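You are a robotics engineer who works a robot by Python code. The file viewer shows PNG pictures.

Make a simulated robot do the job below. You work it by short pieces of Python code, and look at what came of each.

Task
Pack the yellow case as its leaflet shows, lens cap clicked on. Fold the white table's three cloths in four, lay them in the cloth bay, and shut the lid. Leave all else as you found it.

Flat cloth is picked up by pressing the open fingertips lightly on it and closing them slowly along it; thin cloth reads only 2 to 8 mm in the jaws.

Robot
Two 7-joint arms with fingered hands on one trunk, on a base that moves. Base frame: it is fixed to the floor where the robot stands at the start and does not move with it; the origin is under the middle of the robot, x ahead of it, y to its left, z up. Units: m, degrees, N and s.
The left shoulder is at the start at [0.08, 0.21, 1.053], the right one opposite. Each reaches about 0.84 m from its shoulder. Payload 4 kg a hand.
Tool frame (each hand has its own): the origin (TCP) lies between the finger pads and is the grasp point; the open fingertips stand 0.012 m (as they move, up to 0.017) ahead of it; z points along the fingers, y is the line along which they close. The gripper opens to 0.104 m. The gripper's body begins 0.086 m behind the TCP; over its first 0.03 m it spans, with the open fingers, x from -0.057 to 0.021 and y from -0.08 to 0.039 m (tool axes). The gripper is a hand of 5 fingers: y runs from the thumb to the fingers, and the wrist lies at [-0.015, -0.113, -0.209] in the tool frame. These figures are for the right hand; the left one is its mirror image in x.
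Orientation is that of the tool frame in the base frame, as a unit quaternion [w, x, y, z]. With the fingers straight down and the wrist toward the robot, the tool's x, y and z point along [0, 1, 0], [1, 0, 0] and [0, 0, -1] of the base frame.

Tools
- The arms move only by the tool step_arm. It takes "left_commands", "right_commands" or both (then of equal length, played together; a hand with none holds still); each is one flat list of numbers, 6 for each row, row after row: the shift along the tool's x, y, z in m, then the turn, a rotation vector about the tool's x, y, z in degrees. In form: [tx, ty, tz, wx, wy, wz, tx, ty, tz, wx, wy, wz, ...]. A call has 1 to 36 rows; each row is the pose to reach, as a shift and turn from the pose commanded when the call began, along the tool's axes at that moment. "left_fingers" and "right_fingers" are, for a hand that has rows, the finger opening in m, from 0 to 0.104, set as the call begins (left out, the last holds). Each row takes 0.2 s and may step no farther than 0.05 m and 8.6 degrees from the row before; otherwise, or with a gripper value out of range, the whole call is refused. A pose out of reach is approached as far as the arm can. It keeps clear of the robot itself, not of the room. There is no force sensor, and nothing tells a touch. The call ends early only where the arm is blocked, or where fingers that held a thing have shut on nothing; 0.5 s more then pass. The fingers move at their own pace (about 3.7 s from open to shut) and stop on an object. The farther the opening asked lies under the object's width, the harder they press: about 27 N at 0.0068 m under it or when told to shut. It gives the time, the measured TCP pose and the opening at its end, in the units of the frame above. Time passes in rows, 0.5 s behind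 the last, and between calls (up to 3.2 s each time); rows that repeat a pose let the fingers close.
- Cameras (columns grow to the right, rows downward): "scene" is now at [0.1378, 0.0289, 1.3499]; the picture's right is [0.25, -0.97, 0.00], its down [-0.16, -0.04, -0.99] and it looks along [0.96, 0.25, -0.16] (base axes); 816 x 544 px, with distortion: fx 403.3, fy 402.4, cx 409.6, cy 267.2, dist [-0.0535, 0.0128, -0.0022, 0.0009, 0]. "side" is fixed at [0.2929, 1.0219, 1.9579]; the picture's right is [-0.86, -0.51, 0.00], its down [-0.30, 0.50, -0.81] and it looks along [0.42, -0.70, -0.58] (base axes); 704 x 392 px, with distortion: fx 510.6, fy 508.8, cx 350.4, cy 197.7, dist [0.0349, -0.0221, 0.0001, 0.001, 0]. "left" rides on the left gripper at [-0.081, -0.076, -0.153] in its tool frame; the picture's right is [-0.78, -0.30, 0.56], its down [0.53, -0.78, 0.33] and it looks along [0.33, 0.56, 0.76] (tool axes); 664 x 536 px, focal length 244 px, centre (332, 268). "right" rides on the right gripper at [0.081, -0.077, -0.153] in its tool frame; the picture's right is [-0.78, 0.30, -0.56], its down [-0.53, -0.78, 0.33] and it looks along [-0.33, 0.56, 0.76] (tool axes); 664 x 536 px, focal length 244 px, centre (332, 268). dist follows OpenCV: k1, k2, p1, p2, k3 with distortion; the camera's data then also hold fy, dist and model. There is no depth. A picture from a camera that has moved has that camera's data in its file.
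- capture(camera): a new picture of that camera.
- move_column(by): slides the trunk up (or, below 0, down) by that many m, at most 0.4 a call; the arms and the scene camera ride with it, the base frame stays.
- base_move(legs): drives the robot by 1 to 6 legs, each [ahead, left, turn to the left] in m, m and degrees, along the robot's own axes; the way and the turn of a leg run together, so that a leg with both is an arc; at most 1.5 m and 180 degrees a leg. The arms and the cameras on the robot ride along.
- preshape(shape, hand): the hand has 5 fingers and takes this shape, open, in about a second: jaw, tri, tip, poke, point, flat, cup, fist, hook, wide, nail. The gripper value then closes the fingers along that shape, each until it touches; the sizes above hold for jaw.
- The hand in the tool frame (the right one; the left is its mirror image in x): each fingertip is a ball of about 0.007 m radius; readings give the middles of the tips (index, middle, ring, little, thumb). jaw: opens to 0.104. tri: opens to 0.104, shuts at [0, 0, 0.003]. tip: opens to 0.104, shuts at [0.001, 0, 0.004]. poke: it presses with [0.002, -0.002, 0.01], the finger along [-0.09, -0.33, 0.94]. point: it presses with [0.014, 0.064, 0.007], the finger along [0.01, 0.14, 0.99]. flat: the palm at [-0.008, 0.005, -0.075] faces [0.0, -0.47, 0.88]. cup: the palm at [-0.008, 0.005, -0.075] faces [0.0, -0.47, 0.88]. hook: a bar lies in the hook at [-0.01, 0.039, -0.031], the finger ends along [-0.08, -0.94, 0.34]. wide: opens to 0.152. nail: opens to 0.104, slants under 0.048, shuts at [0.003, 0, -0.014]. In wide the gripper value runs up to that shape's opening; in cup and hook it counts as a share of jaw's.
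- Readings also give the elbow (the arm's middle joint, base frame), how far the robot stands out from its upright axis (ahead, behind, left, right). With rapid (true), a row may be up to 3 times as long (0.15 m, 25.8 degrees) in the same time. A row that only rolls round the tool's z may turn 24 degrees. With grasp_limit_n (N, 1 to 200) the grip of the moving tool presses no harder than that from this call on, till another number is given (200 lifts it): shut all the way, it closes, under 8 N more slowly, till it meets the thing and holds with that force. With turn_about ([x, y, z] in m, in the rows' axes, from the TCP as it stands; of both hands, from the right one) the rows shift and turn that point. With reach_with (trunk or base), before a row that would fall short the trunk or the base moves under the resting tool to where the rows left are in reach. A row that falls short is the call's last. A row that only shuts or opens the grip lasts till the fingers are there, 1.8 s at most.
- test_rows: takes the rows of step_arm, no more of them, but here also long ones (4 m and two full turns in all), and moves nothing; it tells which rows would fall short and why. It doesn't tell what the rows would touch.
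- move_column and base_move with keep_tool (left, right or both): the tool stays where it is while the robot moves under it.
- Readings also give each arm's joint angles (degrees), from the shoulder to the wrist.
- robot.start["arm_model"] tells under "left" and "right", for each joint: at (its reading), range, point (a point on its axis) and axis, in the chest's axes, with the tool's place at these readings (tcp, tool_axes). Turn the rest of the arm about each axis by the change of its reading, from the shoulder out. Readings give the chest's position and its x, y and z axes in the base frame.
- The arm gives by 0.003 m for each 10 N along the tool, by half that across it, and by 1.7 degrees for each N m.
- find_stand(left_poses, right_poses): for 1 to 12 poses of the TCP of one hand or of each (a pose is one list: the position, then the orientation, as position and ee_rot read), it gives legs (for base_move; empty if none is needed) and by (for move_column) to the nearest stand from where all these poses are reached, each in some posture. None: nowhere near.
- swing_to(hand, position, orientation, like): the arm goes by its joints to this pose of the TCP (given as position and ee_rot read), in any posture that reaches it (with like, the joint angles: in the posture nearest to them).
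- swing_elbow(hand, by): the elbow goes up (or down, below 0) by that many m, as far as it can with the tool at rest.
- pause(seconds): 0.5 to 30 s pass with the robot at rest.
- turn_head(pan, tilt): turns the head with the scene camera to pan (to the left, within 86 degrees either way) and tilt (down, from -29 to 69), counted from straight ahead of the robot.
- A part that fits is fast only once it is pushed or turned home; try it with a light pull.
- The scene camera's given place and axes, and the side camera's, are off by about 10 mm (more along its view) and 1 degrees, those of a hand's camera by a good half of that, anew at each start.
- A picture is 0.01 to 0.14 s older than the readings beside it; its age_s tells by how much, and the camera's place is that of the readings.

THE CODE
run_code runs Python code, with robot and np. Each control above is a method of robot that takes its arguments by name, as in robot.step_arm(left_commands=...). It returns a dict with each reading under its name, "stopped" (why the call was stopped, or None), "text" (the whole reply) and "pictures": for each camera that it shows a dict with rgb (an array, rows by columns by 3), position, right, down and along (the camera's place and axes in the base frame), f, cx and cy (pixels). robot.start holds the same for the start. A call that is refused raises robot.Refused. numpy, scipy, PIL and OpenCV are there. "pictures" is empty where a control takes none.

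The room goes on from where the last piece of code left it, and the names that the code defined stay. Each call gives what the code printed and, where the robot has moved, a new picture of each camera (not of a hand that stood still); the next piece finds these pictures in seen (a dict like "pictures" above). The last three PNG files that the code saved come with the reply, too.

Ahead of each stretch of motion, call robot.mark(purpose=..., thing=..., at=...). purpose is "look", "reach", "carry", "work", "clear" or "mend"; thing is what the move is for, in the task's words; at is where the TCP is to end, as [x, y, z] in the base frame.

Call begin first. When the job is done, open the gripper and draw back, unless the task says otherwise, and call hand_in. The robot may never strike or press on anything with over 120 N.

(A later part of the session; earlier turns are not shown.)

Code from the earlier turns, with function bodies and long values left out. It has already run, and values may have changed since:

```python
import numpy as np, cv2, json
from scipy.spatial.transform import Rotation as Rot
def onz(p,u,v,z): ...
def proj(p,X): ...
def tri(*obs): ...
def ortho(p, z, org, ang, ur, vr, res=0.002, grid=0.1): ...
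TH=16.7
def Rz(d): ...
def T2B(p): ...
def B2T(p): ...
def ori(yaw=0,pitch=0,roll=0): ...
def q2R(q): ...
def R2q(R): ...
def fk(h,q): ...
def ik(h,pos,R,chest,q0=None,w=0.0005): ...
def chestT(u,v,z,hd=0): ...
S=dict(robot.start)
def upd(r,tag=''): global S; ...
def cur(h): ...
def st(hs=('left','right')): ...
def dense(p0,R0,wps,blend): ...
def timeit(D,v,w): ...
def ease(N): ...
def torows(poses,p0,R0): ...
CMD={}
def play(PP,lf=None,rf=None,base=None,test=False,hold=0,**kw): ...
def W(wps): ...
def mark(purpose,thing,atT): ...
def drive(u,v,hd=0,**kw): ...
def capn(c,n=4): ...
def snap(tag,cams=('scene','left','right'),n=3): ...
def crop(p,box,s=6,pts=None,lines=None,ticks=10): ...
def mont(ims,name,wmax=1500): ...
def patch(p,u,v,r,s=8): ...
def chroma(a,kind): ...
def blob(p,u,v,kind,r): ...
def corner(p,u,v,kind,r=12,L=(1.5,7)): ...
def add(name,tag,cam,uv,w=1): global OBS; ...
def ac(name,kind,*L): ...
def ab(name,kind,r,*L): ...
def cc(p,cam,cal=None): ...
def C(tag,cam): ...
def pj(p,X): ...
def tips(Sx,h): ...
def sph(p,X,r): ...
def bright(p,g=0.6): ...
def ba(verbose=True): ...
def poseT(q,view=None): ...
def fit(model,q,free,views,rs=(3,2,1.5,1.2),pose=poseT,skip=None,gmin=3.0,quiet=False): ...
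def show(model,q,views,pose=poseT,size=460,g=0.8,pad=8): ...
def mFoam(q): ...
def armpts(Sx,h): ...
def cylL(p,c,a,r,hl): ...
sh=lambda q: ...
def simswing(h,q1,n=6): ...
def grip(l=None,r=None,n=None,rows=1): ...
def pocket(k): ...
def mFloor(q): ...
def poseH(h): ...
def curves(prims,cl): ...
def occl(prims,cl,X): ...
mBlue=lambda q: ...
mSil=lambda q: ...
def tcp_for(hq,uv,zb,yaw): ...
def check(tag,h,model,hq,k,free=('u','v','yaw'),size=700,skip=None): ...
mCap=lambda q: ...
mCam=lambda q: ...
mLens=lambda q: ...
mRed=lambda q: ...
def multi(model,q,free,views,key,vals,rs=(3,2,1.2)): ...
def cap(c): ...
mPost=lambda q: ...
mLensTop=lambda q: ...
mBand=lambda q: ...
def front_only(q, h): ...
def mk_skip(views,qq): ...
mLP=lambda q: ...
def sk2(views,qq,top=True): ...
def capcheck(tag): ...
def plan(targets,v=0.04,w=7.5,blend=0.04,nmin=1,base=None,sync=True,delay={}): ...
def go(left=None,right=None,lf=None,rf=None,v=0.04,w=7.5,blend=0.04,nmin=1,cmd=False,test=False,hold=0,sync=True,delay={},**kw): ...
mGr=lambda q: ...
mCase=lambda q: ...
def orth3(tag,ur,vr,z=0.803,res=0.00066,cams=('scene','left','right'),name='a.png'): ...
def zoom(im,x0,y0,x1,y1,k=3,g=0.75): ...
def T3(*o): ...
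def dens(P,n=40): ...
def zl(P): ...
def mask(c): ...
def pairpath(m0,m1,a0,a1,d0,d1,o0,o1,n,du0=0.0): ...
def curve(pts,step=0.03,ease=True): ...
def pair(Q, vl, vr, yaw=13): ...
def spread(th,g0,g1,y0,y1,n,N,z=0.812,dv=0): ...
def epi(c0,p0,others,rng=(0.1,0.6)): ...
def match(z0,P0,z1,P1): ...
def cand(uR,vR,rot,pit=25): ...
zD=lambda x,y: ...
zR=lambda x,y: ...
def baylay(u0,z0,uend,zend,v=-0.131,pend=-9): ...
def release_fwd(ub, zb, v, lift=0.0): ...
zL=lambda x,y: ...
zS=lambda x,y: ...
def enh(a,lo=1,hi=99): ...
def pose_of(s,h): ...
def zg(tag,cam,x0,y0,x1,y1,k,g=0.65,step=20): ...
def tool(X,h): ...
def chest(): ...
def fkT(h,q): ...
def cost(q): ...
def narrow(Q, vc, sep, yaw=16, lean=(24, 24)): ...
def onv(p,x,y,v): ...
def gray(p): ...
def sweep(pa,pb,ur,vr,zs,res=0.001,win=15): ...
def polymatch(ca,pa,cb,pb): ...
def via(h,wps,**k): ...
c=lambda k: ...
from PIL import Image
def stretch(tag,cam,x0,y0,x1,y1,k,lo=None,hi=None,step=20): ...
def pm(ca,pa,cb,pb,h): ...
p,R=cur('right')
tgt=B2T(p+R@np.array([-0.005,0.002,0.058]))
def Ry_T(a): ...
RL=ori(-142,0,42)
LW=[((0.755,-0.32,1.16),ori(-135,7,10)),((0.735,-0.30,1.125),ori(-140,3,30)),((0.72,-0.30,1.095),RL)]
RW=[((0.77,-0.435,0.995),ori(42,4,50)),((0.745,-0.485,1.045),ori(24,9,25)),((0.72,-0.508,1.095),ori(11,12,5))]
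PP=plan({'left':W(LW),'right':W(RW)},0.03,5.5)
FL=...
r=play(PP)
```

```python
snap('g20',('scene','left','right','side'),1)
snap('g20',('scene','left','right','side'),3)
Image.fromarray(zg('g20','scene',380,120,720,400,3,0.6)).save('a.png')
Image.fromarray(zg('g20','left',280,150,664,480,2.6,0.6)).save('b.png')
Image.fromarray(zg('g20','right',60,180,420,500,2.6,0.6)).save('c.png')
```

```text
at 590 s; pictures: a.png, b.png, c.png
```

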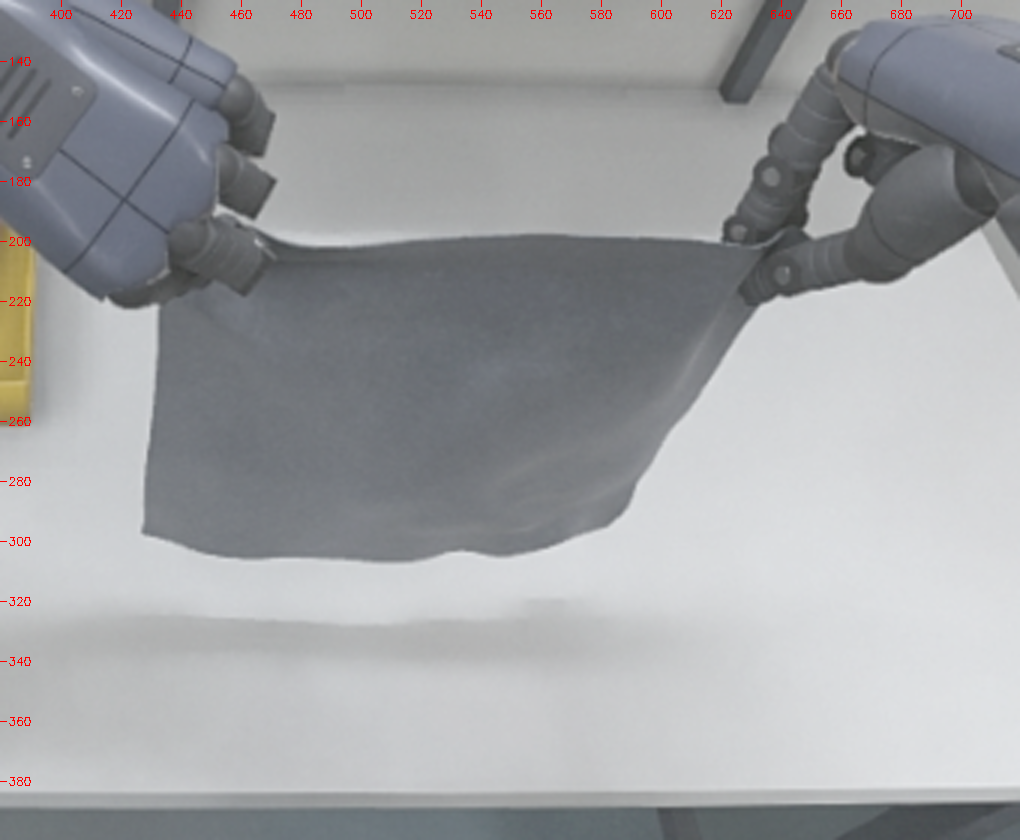

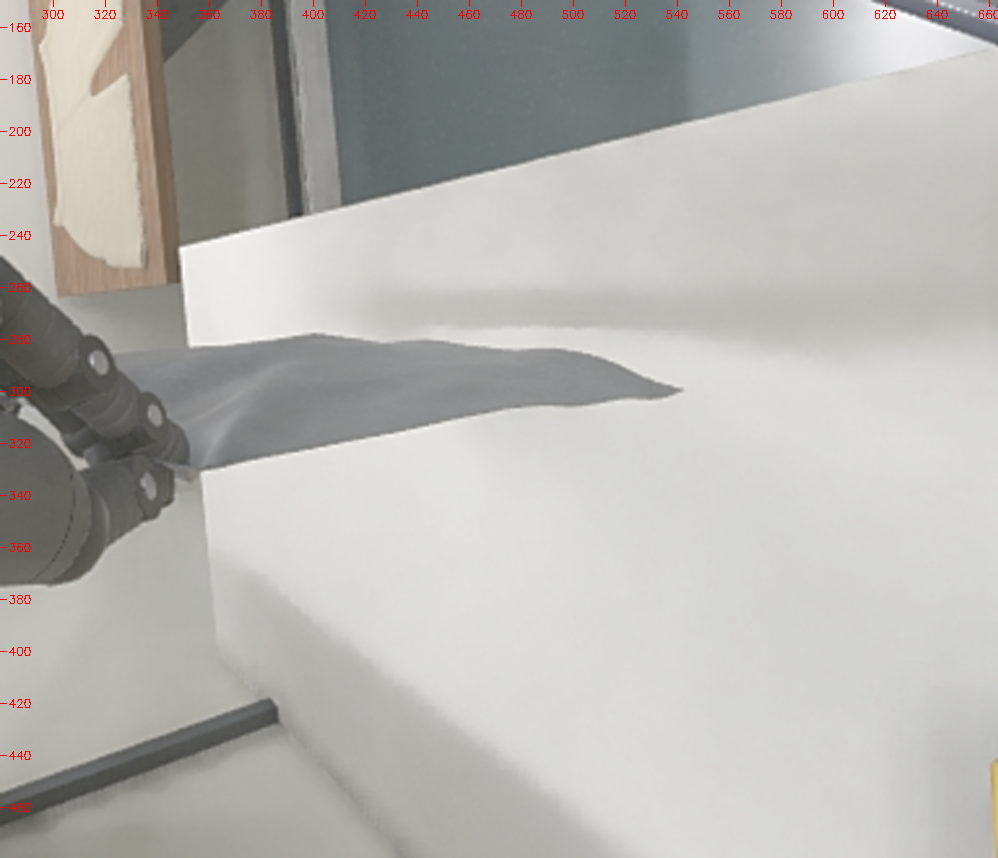

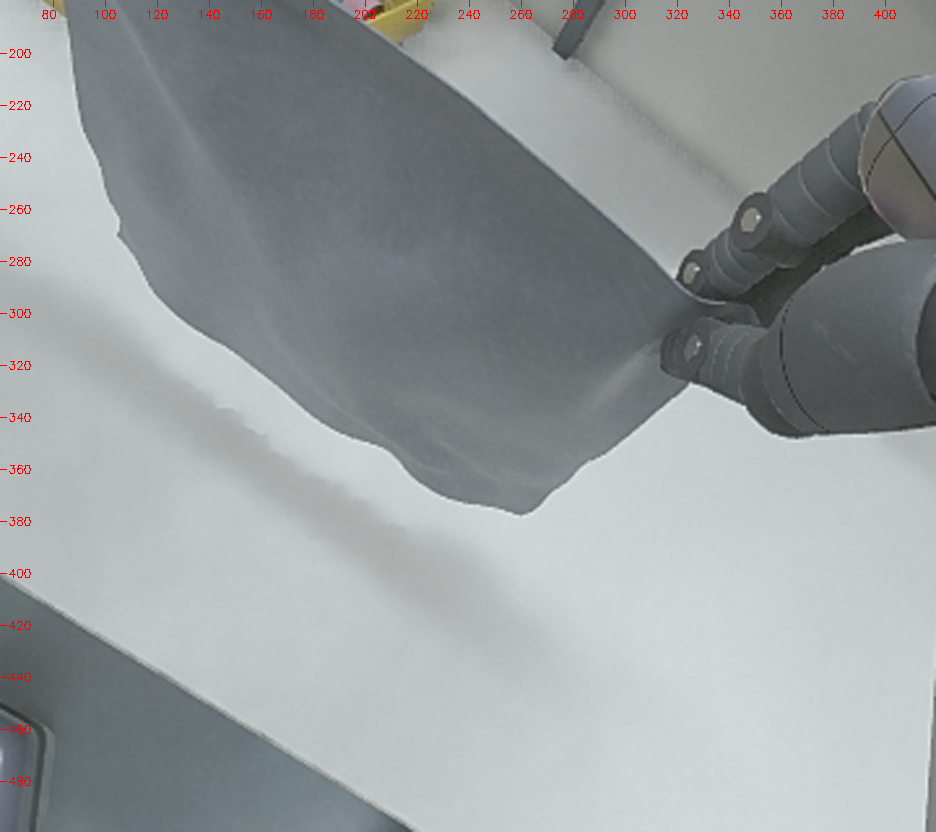

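```python
Sc,Lc,Rc,Sd=[C('g20',c) for c in ('scene','left','right','side')]
print('E',T3((Sc,427.5,297.5),(Lc,542,300)),T3((Rc,105,270),(Lc,542,300)))
print('G',T3((Sc,585,294),(Rc,260,377)),T3((Lc,401,279),(Rc,260,377)),T3((Lc,401,279),(Sc,585,294)))
pm(Rc,[(122,295),(150,315),(185,343),(210,353),(230,370),(260,377),(272,368),(285,357)],Sc,[(428,297),(455,305),(515,307),(533,303),(548,305),(570,300),(585,294),(590,285),(600,267),(612,250)],'right')
Image.fromarray(stretch('g20','scene',500,220,640,320,7,40,130,10)).save('a.png')
Image.fromarray(stretch('g20','left',330,255,470,340,7,70,170,10)).save('b.png')
Image.fromarray(stretch('g20','right',180,290,330,390,7,50,140,10)).save('c.png')
```

```text
E (array([ 0.7318, -0.2899,  0.8659]), [0.0004, 0.0004]) (array([ 0.7306, -0.2875,  0.8705]), [0.0005, 0.0005])
G (array([ 0.7222, -0.5262,  0.8966]), [0.0014, 0.0014]) (array([ 0.7243, -0.5282,  0.8718]), [0.0082, 0.0082]) (array([ 0.724 , -0.5324,  0.8731]), [0.0098, 0.0098])
(122, 295) 0.0 [451.2 303.9] [ 0.7178 -0.3258  0.8704] [ 0.1589 -0.015   0.2408]
(150, 315) 0.0001 [473.8 305.6] [ 0.7219 -0.3632  0.8572] [ 0.1206 -0.0208  0.2498]
(185, 343) 0.0 [512.2 306.9] [ 0.7161 -0.4221  0.8641] [ 0.0649 -0.036   0.2347]
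(210, 353) 0.0001 [531.8 303.3] [ 0.7247 -0.4553  0.8606] [ 0.0305 -0.0347  0.2356]
(230, 370) 0.0001 [558.4 302.6] [ 0.7151 -0.4898  0.8803] [ 0.0006 -0.0463  0.2104]
(260, 377) 0.0 [576.1 297.5] [ 0.7406 -0.5338  0.8513] [-0.0501 -0.0363  0.2379]
(272, 368) 0.0001 [547.3 304.9] [ 0.8926 -0.6047  0.5486] [-0.1763  0.0327  0.5527]
(285, 357) 0.0002 [603.8 261.6] [ 0.7243 -0.5227  0.978 ] [-0.0253 -0.0233  0.1128]
at 590 s; pictures: a.png, b.png, c.png
```

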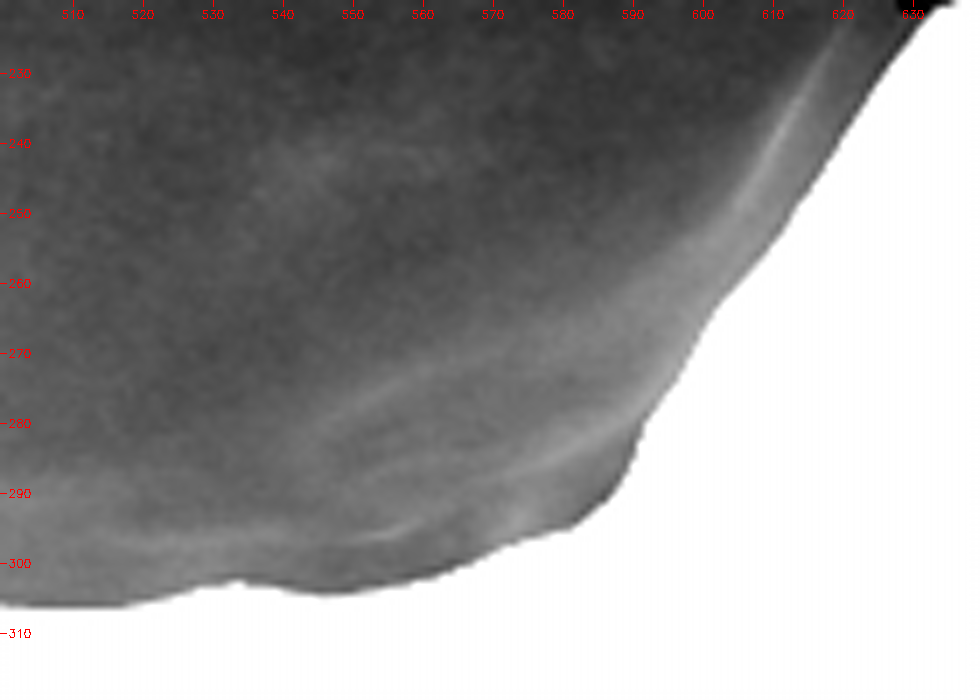

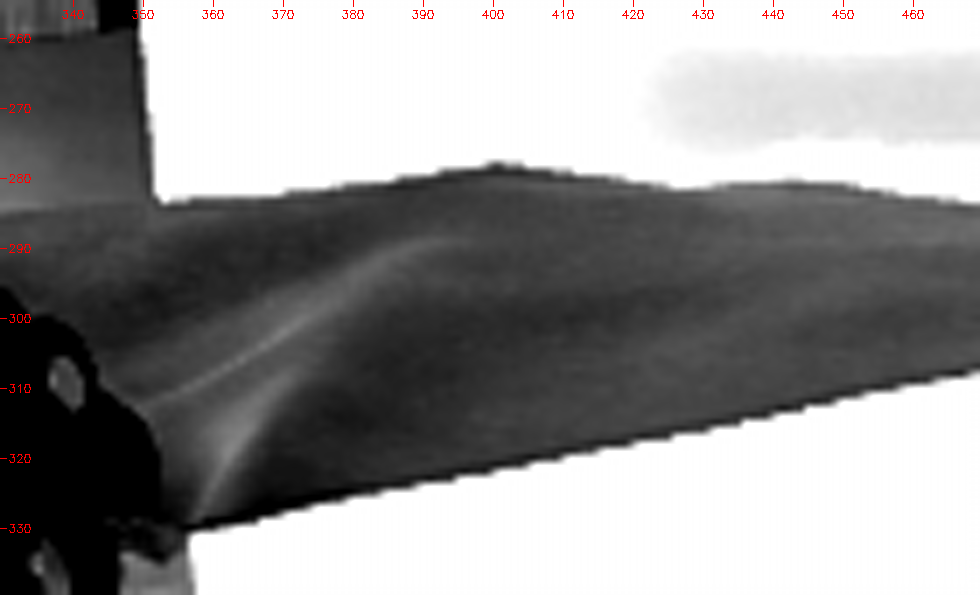

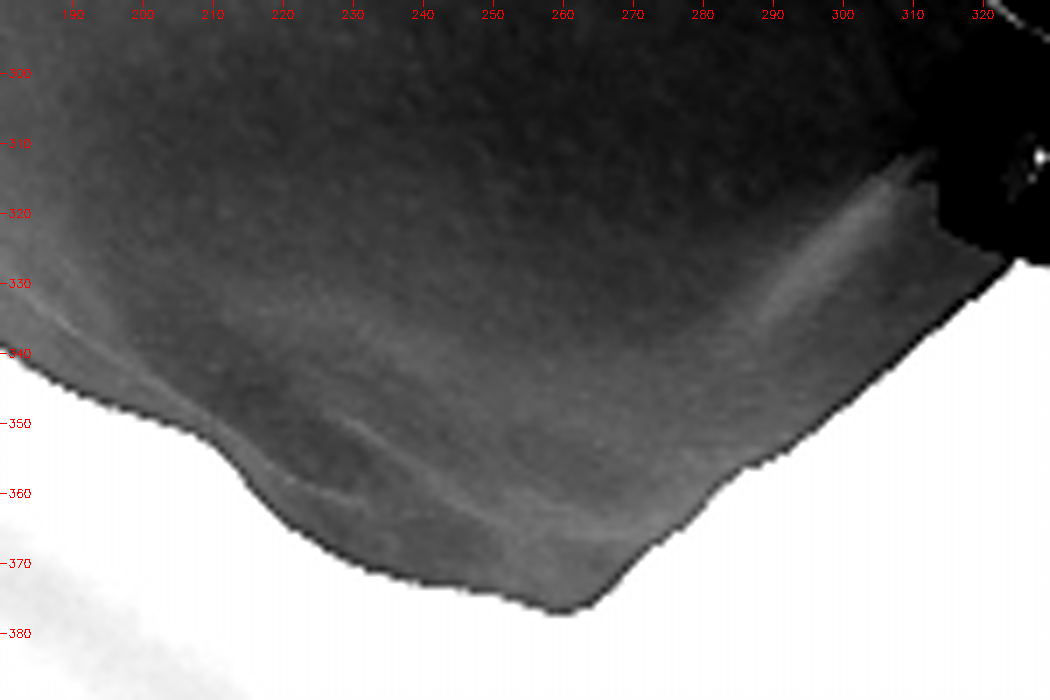

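```python
VL,VR=-0.300,-0.508
def gpair(Q):
    # columns: u,z,pitch right,pitch left,du(left-right),dv
    return {'left':[(T2B((q[0]+q[4]/2,VL+q[5],q[1])),Ry_T(q[3])@RL) for q in Q],'right':[(T2B((q[0]-q[4]/2,VR+q[5],q[1])),ori(11,q[2],5)) for q in Q]}
Q=curve([(0.72,1.095,12,0,0,0),(0.735,1.06,11,0,0,0),(0.76,1.033,10,0,0,0),(0.81,0.996,8,-2,0,0),(0.88,0.948,5,-4,0,0),(0.945,0.903,2,-6,0,0)],0.022)
PP=gpair(Q); B={h:CMD[h] for h in PP}
r=play(PP,base=B,test=True)
if 'every row is in reach' in r['text']:
    mark('work','grey cloth: lay its lower half on the table',(0.945,VR,0.903))
    r=play(PP,base=B)
    snap('g21',('scene','left','right','side'),3)
    st()
    Image.fromarray(zg('g21','scene',380,100,720,380,3,0.6)).save('a.png')
```

```text
15 rows; every row is in reach
left fingertips at the last pose, as now bent (base frame): [[0.987, -0.014, 0.896], [0.999, -0.021, 0.906], [0.978, 0.004, 0.969], [0.985, 0.002, 0.98], [0.996, -0.013, 0.901]]
right fingertips at the last pose, as now bent (base frame): [[1.049, -0.204, 0.9], [1.054, -0.223, 0.899], [1.06, -0.244, 0.966], [1.063, -0.256, 0.97], [1.045, -0.215, 0.899]]
left off target by [-0.0028  0.0003 -0.0006]
t 593.4 base T [ 0.3105 -0.2536] 0.1 chest z 1.2023 head [-0.1, 56.0]
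left [ 0.9422 -0.2997  0.9024] y [-0.78  -0.621  0.082] z [ 0.337 -0.526 -0.781] gap 0.0 tri q [-6.3, 75.1, -51.1, 6.0, 104.9, -86.4, -150.4] elb [ 0.676 -0.057  1.113]
right [ 0.9449 -0.5079  0.9031] y [0.98  0.196 0.034] z [ 0.016  0.095 -0.995] gap 0.0 tri q [50.4, 71.5, -84.8, 72.8, 67.3, -50.0, 13.5] elb [ 0.558 -0.694  1.105]
at 594 s; pictures: scene, right, left, side, a.png
```

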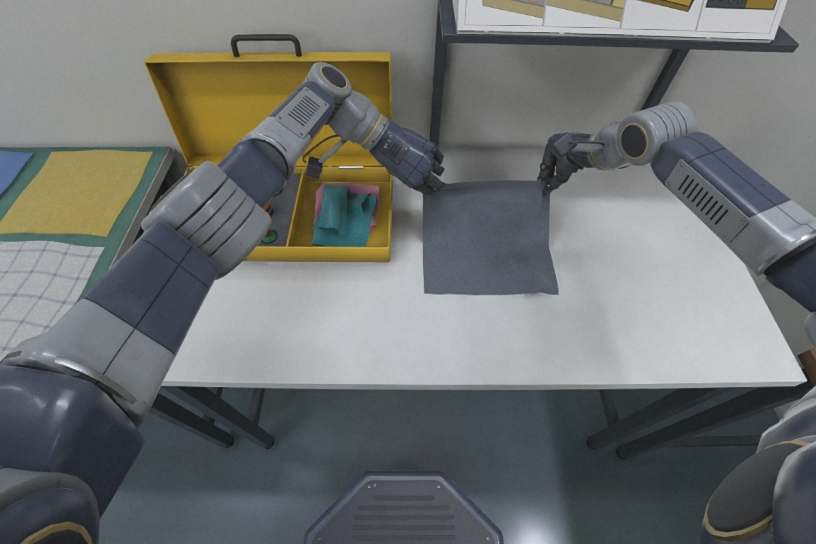

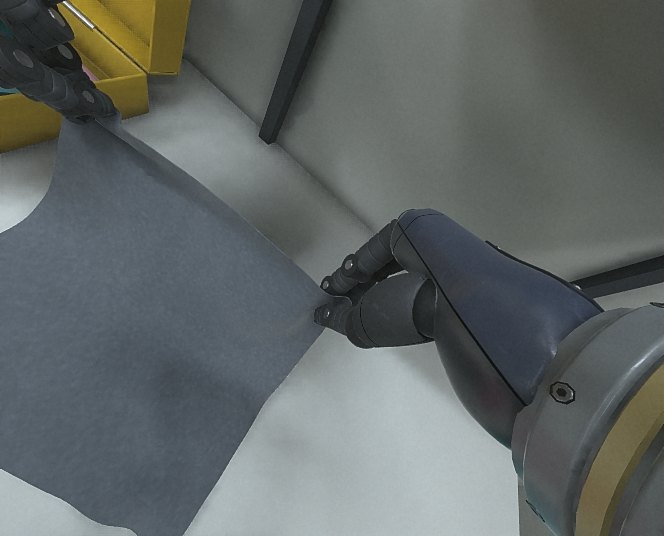

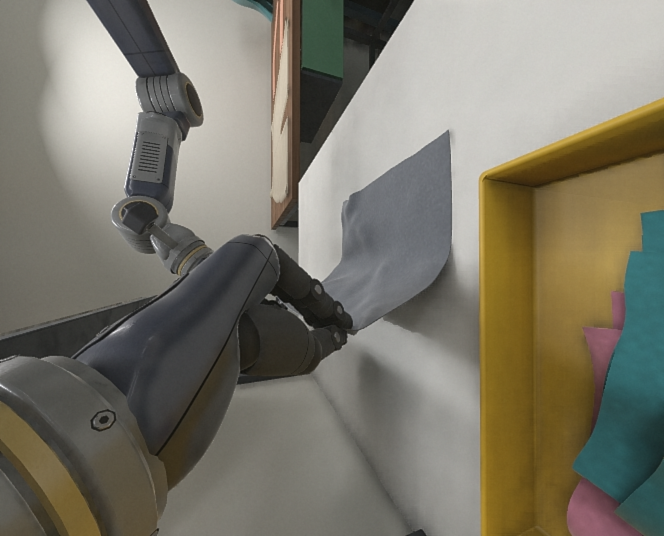

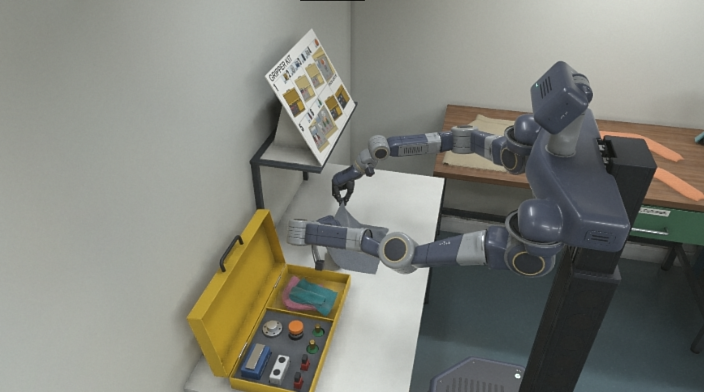

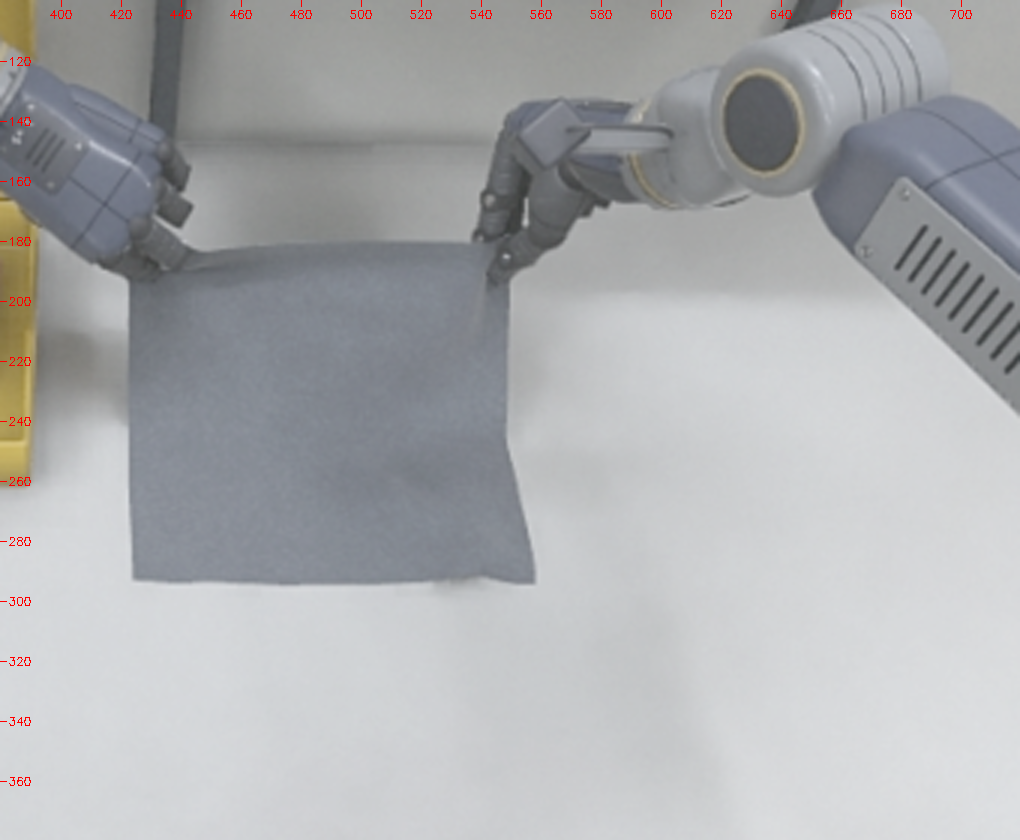

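```python
Sc,Lc,Rc,Sd=[C('g21',c) for c in ('scene','left','right','side')]
for px in [(424,293),(490,294),(558,294),(548.5,247)]: print(px,B2T(onz(Sc,*px,0.802)).round(4))
print(B2T(onz(Lc,449,130,0.802)),T3((Sc,424,293),(Lc,449,130)))
print([ (px,B2T(onz(Rc,*px,0.802)).round(4)) for px in [(1,469),(60,500),(130,530),(185,535)]])
Q=curve([(0.945,0.903,2,-6,0,0),(0.91,0.908,10,-2,0,0),(0.86,0.892,22,6,0,0),(0.82,0.86,33,13,0,0),(0.79,0.828,40,18,0,0)],0.018)
PP=gpair(Q); r=play(PP,base={h:CMD[h] for h in PP},test=True)
```

```text
(424, 293) [ 0.7775 -0.2875  0.802 ]
(490, 294) [ 0.7761 -0.4044  0.802 ]
(558, 294) [ 0.7765 -0.5264  0.802 ]
(548.5, 247) [ 0.8812 -0.5292  0.802 ]
[ 0.7812 -0.2851  0.802 ] (array([ 0.7792, -0.2877,  0.7992]), [0.0001, 0.0001])
[((1, 469), array([ 0.776 , -0.4142,  0.802 ])), ((60, 500), array([ 0.7765, -0.4515,  0.802 ])), ((130, 530), array([ 0.7794, -0.4974,  0.802 ])), ((185, 535), array([ 0.789 , -0.5306,  0.802 ]))]
12 rows; every row is in reach
left fingertips at the last pose, as now bent (base frame): [[0.841, -0.058, 0.821], [0.848, -0.067, 0.834], [0.804, -0.049, 0.887], [0.806, -0.053, 0.899], [0.847, -0.058, 0.83]]
right fingertips at the last pose, as now bent (base frame): [[0.902, -0.248, 0.827], [0.909, -0.266, 0.825], [0.878, -0.306, 0.873], [0.881, -0.319, 0.875], [0.9, -0.258, 0.821]]
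at 594 s; pictures: scene, side
```

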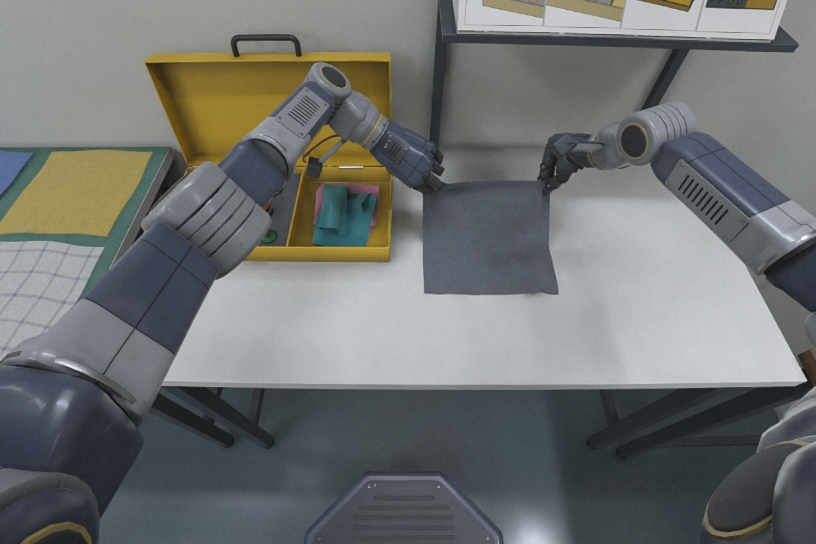

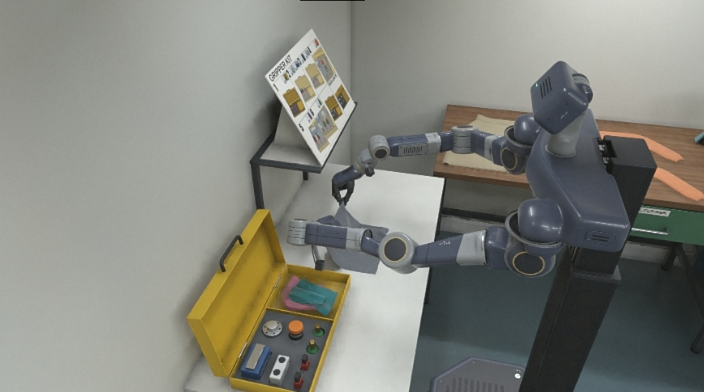

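```python
Q=curve([(0.945,0.903,2,-6,0,0),(0.91,0.908,10,-2,-0.002,0.2),(0.86,0.892,22,6,-0.005,0.5),(0.82,0.86,33,13,-0.008,0.8),(0.7915,0.828,40,18,-0.009,1)],0.018)
PP={'left':[(T2B((q[0]+q[4]/2,VL+0.002*q[5],q[1])),Ry_T(q[3])@RL) for q in Q],'right':[(T2B((q[0]-q[4]/2,VR-0.003*q[5],q[1]-0.002*q[5])),ori(11,q[2],5)) for q in Q]}
mark('work','grey cloth: first fold',(0.796,-0.511,0.826))
r=play(PP,base={h:CMD[h] for h in PP})
snap('g22',('scene','left','right','side'),3)
st()
Image.fromarray(zg('g22','scene',380,180,640,340,4.5,0.6)).save('a.png')
Image.fromarray(zg('g22','left',250,200,500,440,4,0.6)).save('b.png')
```

```text
left off target by [-0.0026 -0.0005  0.0006]
t 596.4 base T [ 0.3105 -0.2536] 0.1 chest z 1.2028 head [-0.1, 56.0]
left [ 0.7844 -0.2985  0.8286] y [-0.748 -0.621 -0.234] z [ 0.619 -0.525 -0.584] gap 0.0 tri q [34.6, 35.0, -74.4, 83.8, 76.3, -60.6, -136.6] elb [0.516 0.069 0.954]
right [ 0.7958 -0.5101  0.8256] y [0.753 0.15  0.641] z [ 0.608  0.214 -0.764] gap 0.0 tri q [105.5, 47.5, -127.5, 96.5, 47.6, 8.9, -4.2] elb [ 0.317 -0.68   1.009]
at 597 s; pictures: scene, right, left, side, a.png, b.png
```

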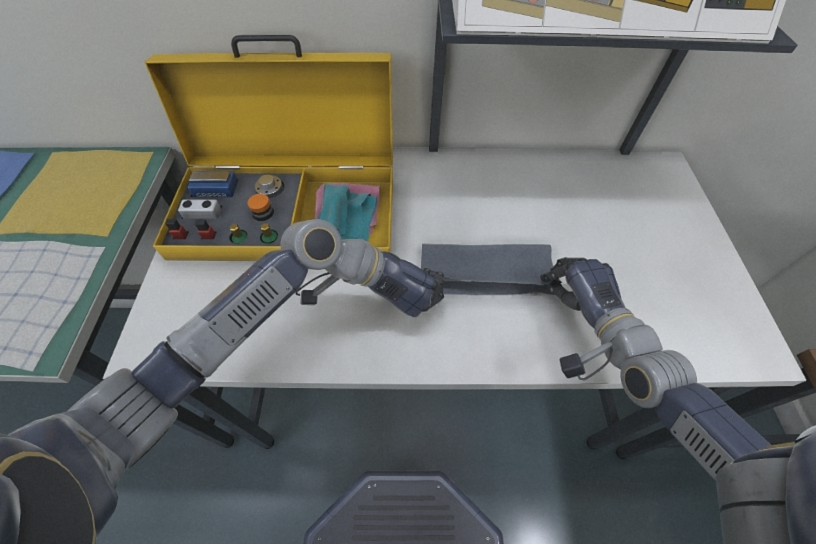

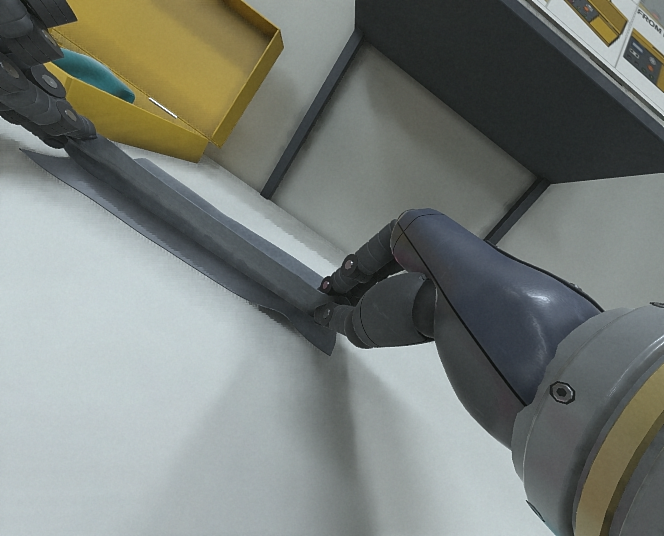

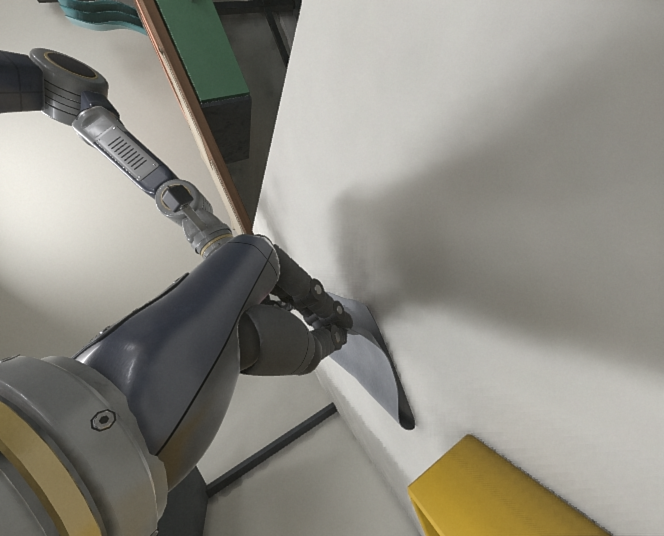

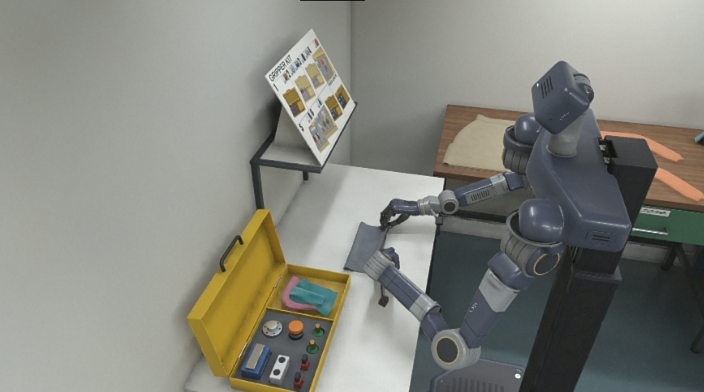

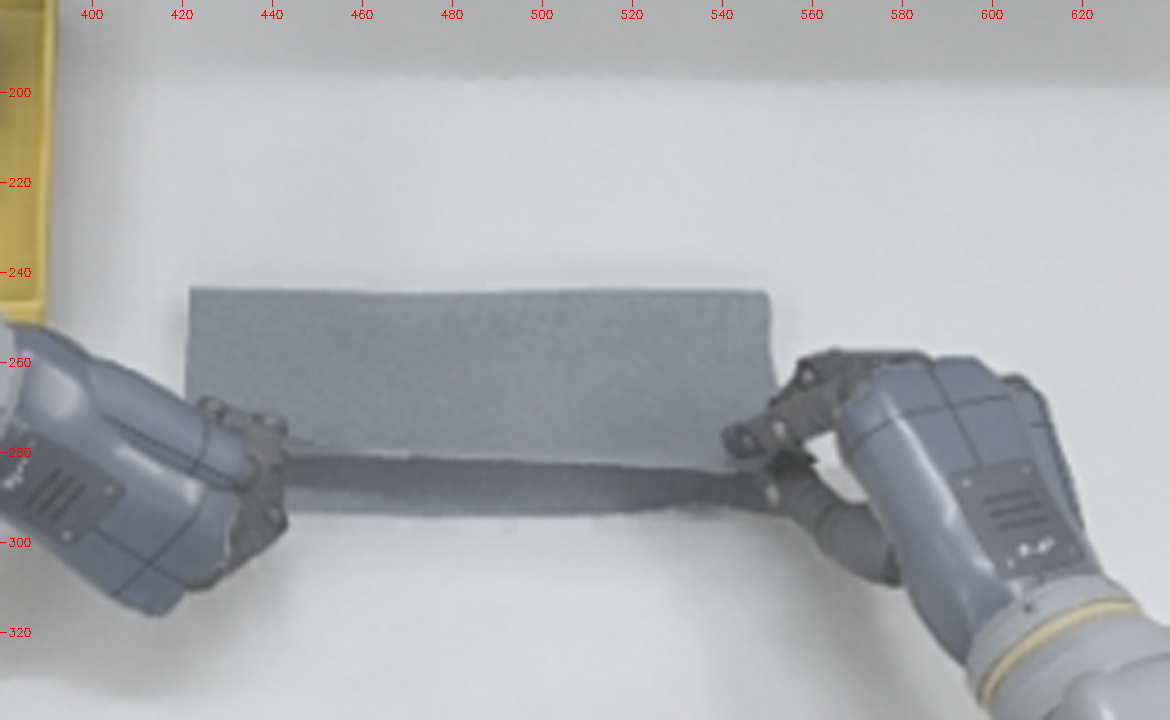

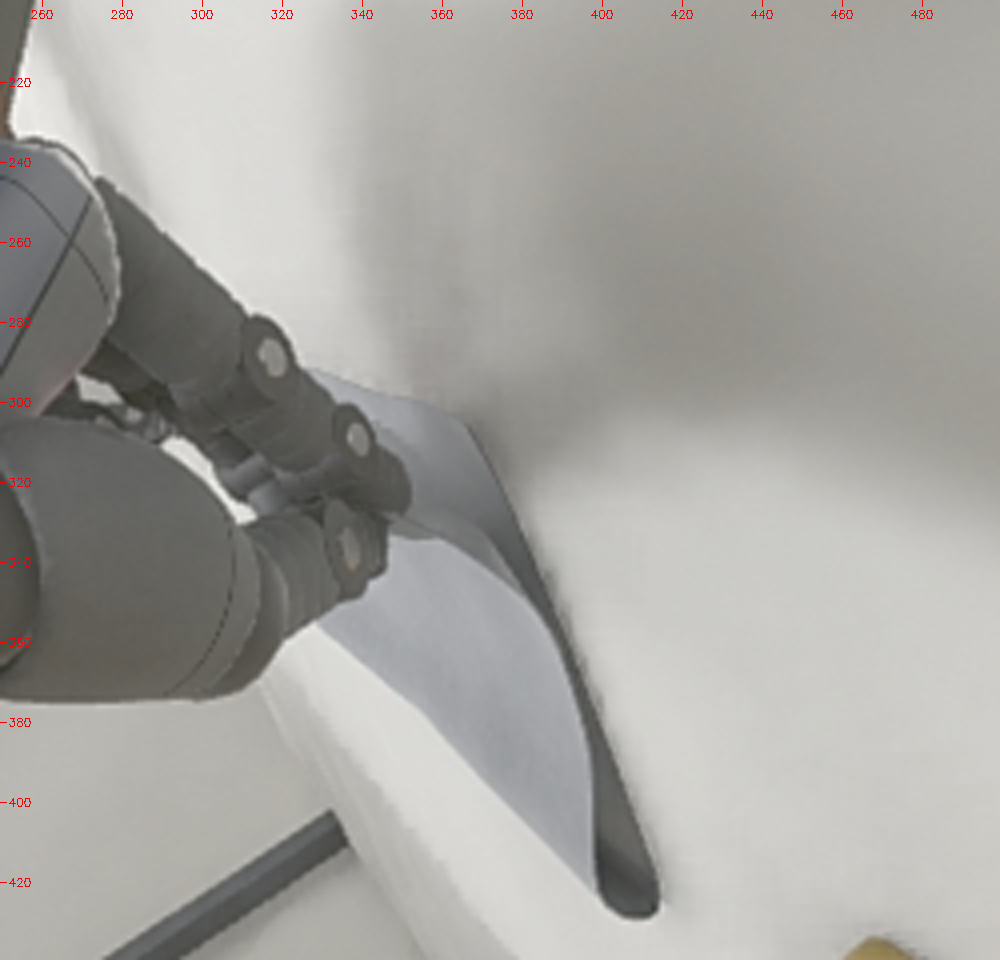

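```python
Sc,Lc,Rc,Sd=[C('g22',c) for c in ('scene','left','right','side')]
prof=[(367,306),(385,345),(400,383),(412,412),(414.5,422),(412.5,427.5),(408,429),(402,427),(398.5,420),(398,400),(396,380),(390,362),(382,348),(372,335),(360,330),(350,328)]
PT=np.array([B2T(onv(Lc,*p,-0.287)) if True else 0 for p in prof]); print(PT.round(4))
d=np.r_[0,np.cumsum(np.linalg.norm(np.diff(PT,axis=0),axis=1))]; print(d.round(3))
for px in [(422,244),(480,244.5),(550,244)]: print(B2T(onz(Sc,*px,0.812)).round(4))
for px in [(450,293.5),(490,294),(540,292)]: print('tail',B2T(onz(Sc,*px,0.802)).round(4))
```

```text
[[ 0.6649 -0.4991  0.8011]
 [ 0.698  -0.5091  0.799 ]
 [ 0.7309 -0.5189  0.799 ]
 [ 0.7573 -0.5268  0.7985]
 [ 0.7657 -0.5294  0.7997]
 [ 0.7684 -0.5302  0.8031]
 [ 0.767  -0.5297  0.8072]
 [ 0.7623 -0.5284  0.8113]
 [ 0.7556 -0.5263  0.8118]
 [ 0.7416 -0.5221  0.8059]
 [ 0.7269 -0.5177  0.8012]
 [ 0.7118 -0.5132  0.8004]
 [ 0.6988 -0.5093  0.8023]
 [ 0.686  -0.5054  0.806 ]
 [ 0.6781 -0.5031  0.8134]
 [ 0.6731 -0.5016  0.82  ]]
[0.    0.035 0.069 0.096 0.105 0.11  0.114 0.121 0.128 0.143 0.159 0.175 0.189 0.203 0.214 0.222]
[ 0.8784 -0.2852  0.812 ]
[ 0.8782 -0.395   0.812 ]
[ 0.8807 -0.5295  0.812 ]
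tail [ 0.7763 -0.3335  0.802 ]
tail [ 0.7757 -0.4046  0.802 ]
tail [ 0.7802 -0.495   0.802 ]
at 597 s; pictures: none, as the robot has not moved
```

```python
pl,Rl=CMD['left']; pr,Rr=CMD['right']
plT,prT=B2T(pl),B2T(pr)
LW=[(tuple(plT+[-0.006,0.022,0.006]),Rl,0.012),(tuple(plT+[-0.012,0.04,0.03]),Rl,0.02),((0.79,-0.30,0.905),ori(-118,2,22)),((0.823,-0.402,0.895),ori(-91,1,0))]
RW=[(tuple(prT+[-0.002,-0.025,0.002]),Rr,0.012),(tuple(prT+[-0.01,-0.05,0.02]),Rr,0.02),((0.73,-0.61,0.92),ori(11,32,0)),((0.67,-0.63,0.97),ori(11,28,0))]
B={h:CMD[h] for h in ('left','right')}
PP=plan({'left':W(LW),'right':W(RW)},0.035,7,blend=0.02,base=B,delay={'left':4,'right':4},sync=False)
r=play(PP,base=B,test=True)
if 'every row is in reach' in r['text']:
    mark('clear','grey cloth: let go of the first fold',(0.823,-0.402,0.895))
    r=play(PP,base=B,lf=0.028,rf=0.028)
    snap('g23',('scene','left','right','side'),3)
    st()
    Image.fromarray(zg('g23','scene',380,180,640,340,4.5,0.6)).save('a.png')
```

```text
20 rows; right hand would fall short: row 13, 14, 15, 16, 17, 18, 19, 20 (row 13: the arm would meet the robot's body; short by 0.004 m and 0.0 degrees; another posture of the arm reaches the last pose; with reach_with the robot looks for a place from which the rows are in reach)
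left fingertips at the last pose, as now bent (base frame): [[0.896, -0.151, 0.892], [0.912, -0.146, 0.891], [0.925, -0.137, 0.961], [0.937, -0.133, 0.965], [0.903, -0.143, 0.892]]
right fingertips at the last pose, as now bent (base frame): [[0.822, -0.4, 0.968], [0.827, -0.418, 0.967], [0.804, -0.449, 1.025], [0.806, -0.461, 1.029], [0.819, -0.411, 0.963]]
at 597 s; pictures: scene, side
```

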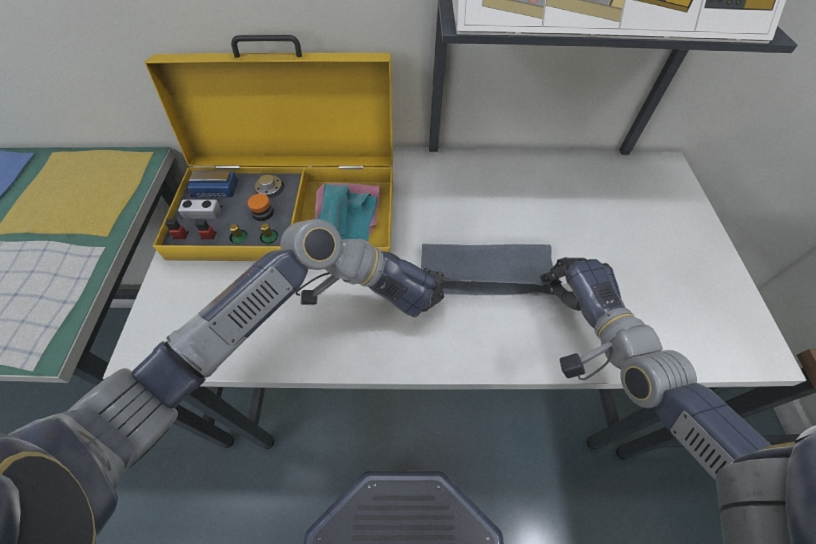

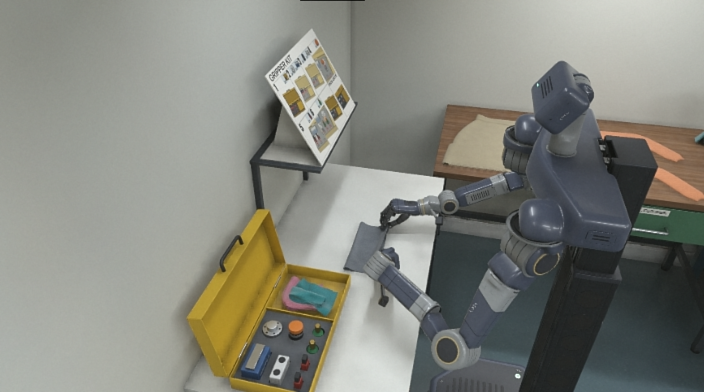

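```python
RW=[(tuple(prT+[-0.002,-0.025,0.002]),Rr,0.012),(tuple(prT+[-0.006,-0.05,0.02]),Rr,0.02),((0.78,-0.62,0.91),ori(11,28,15)),((0.775,-0.65,0.94),ori(11,20,25))]
PP=plan({'left':W(LW),'right':W(RW)},0.035,7,blend=0.02,base=B,delay={'left':4,'right':4},sync=False)
r=play(PP,base=B,test=True)
if 'every row is in reach' in r['text']:
    mark('clear','grey cloth: let go of the first fold',(0.823,-0.402,0.895))
    r=play(PP,base=B,lf=0.028,rf=0.028)
    snap('g23',('scene','left','right','side'),3)
    st()
    Image.fromarray(zg('g23','scene',380,180,640,340,4.5,0.6)).save('a.png')
```

```text
20 rows; right hand would fall short: row 13 (row 13: the arm would meet the robot's body; short by 0.014 m and 4.0 degrees; another posture of the arm reaches the last pose; with reach_with the robot looks for a place from which the rows are in reach)
left fingertips at the last pose, as now bent (base frame): [[0.896, -0.151, 0.892], [0.912, -0.146, 0.891], [0.925, -0.137, 0.961], [0.937, -0.133, 0.965], [0.903, -0.143, 0.892]]
right fingertips at the last pose, as now bent (base frame): [[0.926, -0.389, 0.942], [0.934, -0.405, 0.933], [0.935, -0.453, 0.984], [0.939, -0.466, 0.983], [0.923, -0.399, 0.935]]
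at 597 s; pictures: scene, side
```

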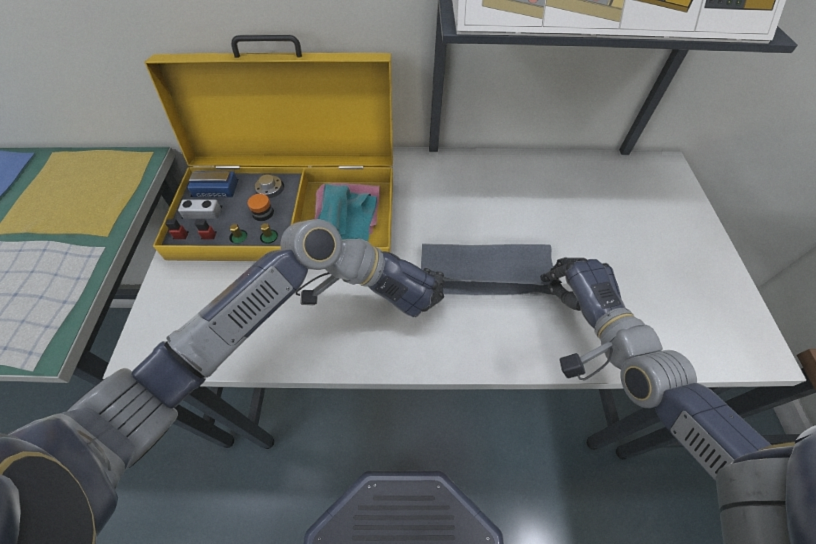

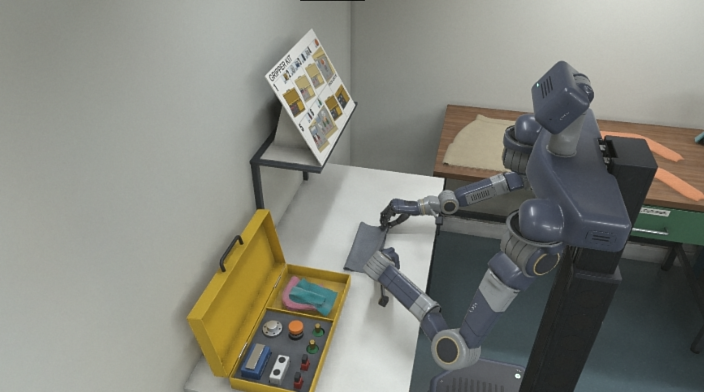

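```python
opts={
'a':[(tuple(prT+[0.0,-0.025,0.002]),Rr,0.012),(tuple(prT+[0.002,-0.05,0.02]),ori(11,35,5),0.02),((0.82,-0.61,0.90),ori(11,20,10)),((0.82,-0.64,0.935),ori(11,10,20))],
'b':[(tuple(prT+[0.0,-0.025,0.002]),Rr,0.012),(tuple(prT+[0.002,-0.05,0.02]),ori(15,33,5),0.02),((0.81,-0.60,0.90),ori(25,15,5)),((0.81,-0.63,0.94),ori(30,5,10))],
'c':[(tuple(prT+[0.0,-0.025,0.002]),Rr,0.012),(tuple(prT+[0.005,-0.05,0.02]),ori(11,36,5),0.02),((0.84,-0.61,0.93),ori(11,20,5))],
}
for k,RW in opts.items():
    PP=plan({'left':W(LW),'right':W(RW)},0.035,7,blend=0.02,base=B,delay={'left':4,'right':4},sync=False)
    r=robot.test_rows(**{h+'_commands':torows(PP[h],*B[h]) for h in PP}); print(k,r['text'].split('\n')[0])
```

```text
a right hand would fall short: row 12 (row 12: the arm would meet the robot's body; short by 0.018 m and 5.0 degrees; another posture of the arm reaches the last pose; with reach_with the robot looks for a place from which the rows are in reach)
b right hand would fall short: row 11 (row 11: the arm would meet the robot's body; short by 0.01 m and 3.0 degrees; another posture of the arm reaches the last pose; with reach_with the robot looks for a place from which the rows are in reach)
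c every row is in reach
at 597 s; pictures: scene, side
```

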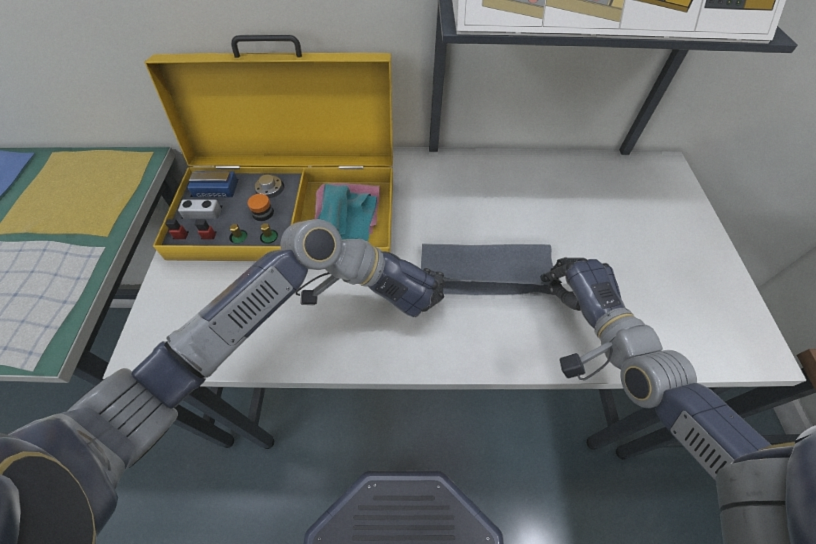

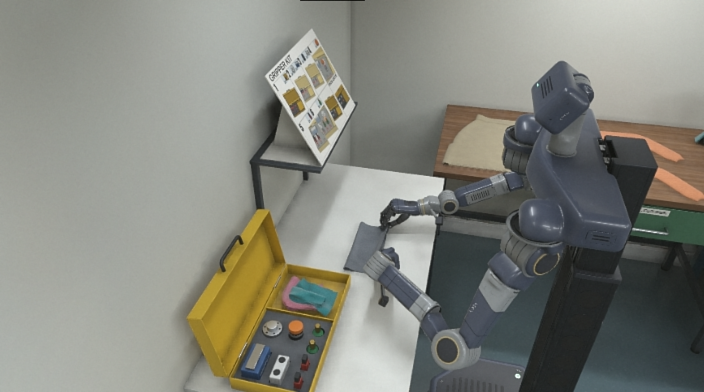

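```python
RW=opts['c']
PP=plan({'left':W(LW),'right':W(RW)},0.035,7,blend=0.02,base=B,delay={'left':4,'right':4},sync=False)
mark('clear','grey cloth: let go of the first fold',(0.823,-0.402,0.895))
r=play(PP,base=B,lf=0.028,rf=0.028)
snap('g23',('scene','left','right','side'),3)
st()
Image.fromarray(zg('g23','scene',380,180,640,340,4.5,0.6)).save('a.png')
```

```text
left off target by [-0.0015 -0.0007  0.0003]
t 601.7 base T [ 0.3105 -0.2536] 0.1 chest z 1.2034 head [-0.1, 56.0]
left [ 0.8215 -0.4027  0.8953] y [-0.014 -1.     0.015] z [-0.006 -0.015 -1.   ] gap 0.0288 tri q [-5.2, 64.0, -60.4, 53.5, 78.0, -67.5, -45.4] elb [ 0.655 -0.048  1.063]
right [ 0.8399 -0.6101  0.9299] y [0.921 0.182 0.343] z [ 0.318  0.154 -0.935] gap 0.0294 tri q [76.2, 101.8, -128.1, 96.7, 79.5, 6.4, 24.3] elb [ 0.448 -0.749  1.277]
at 602 s; pictures: scene, right, left, side, a.png
```

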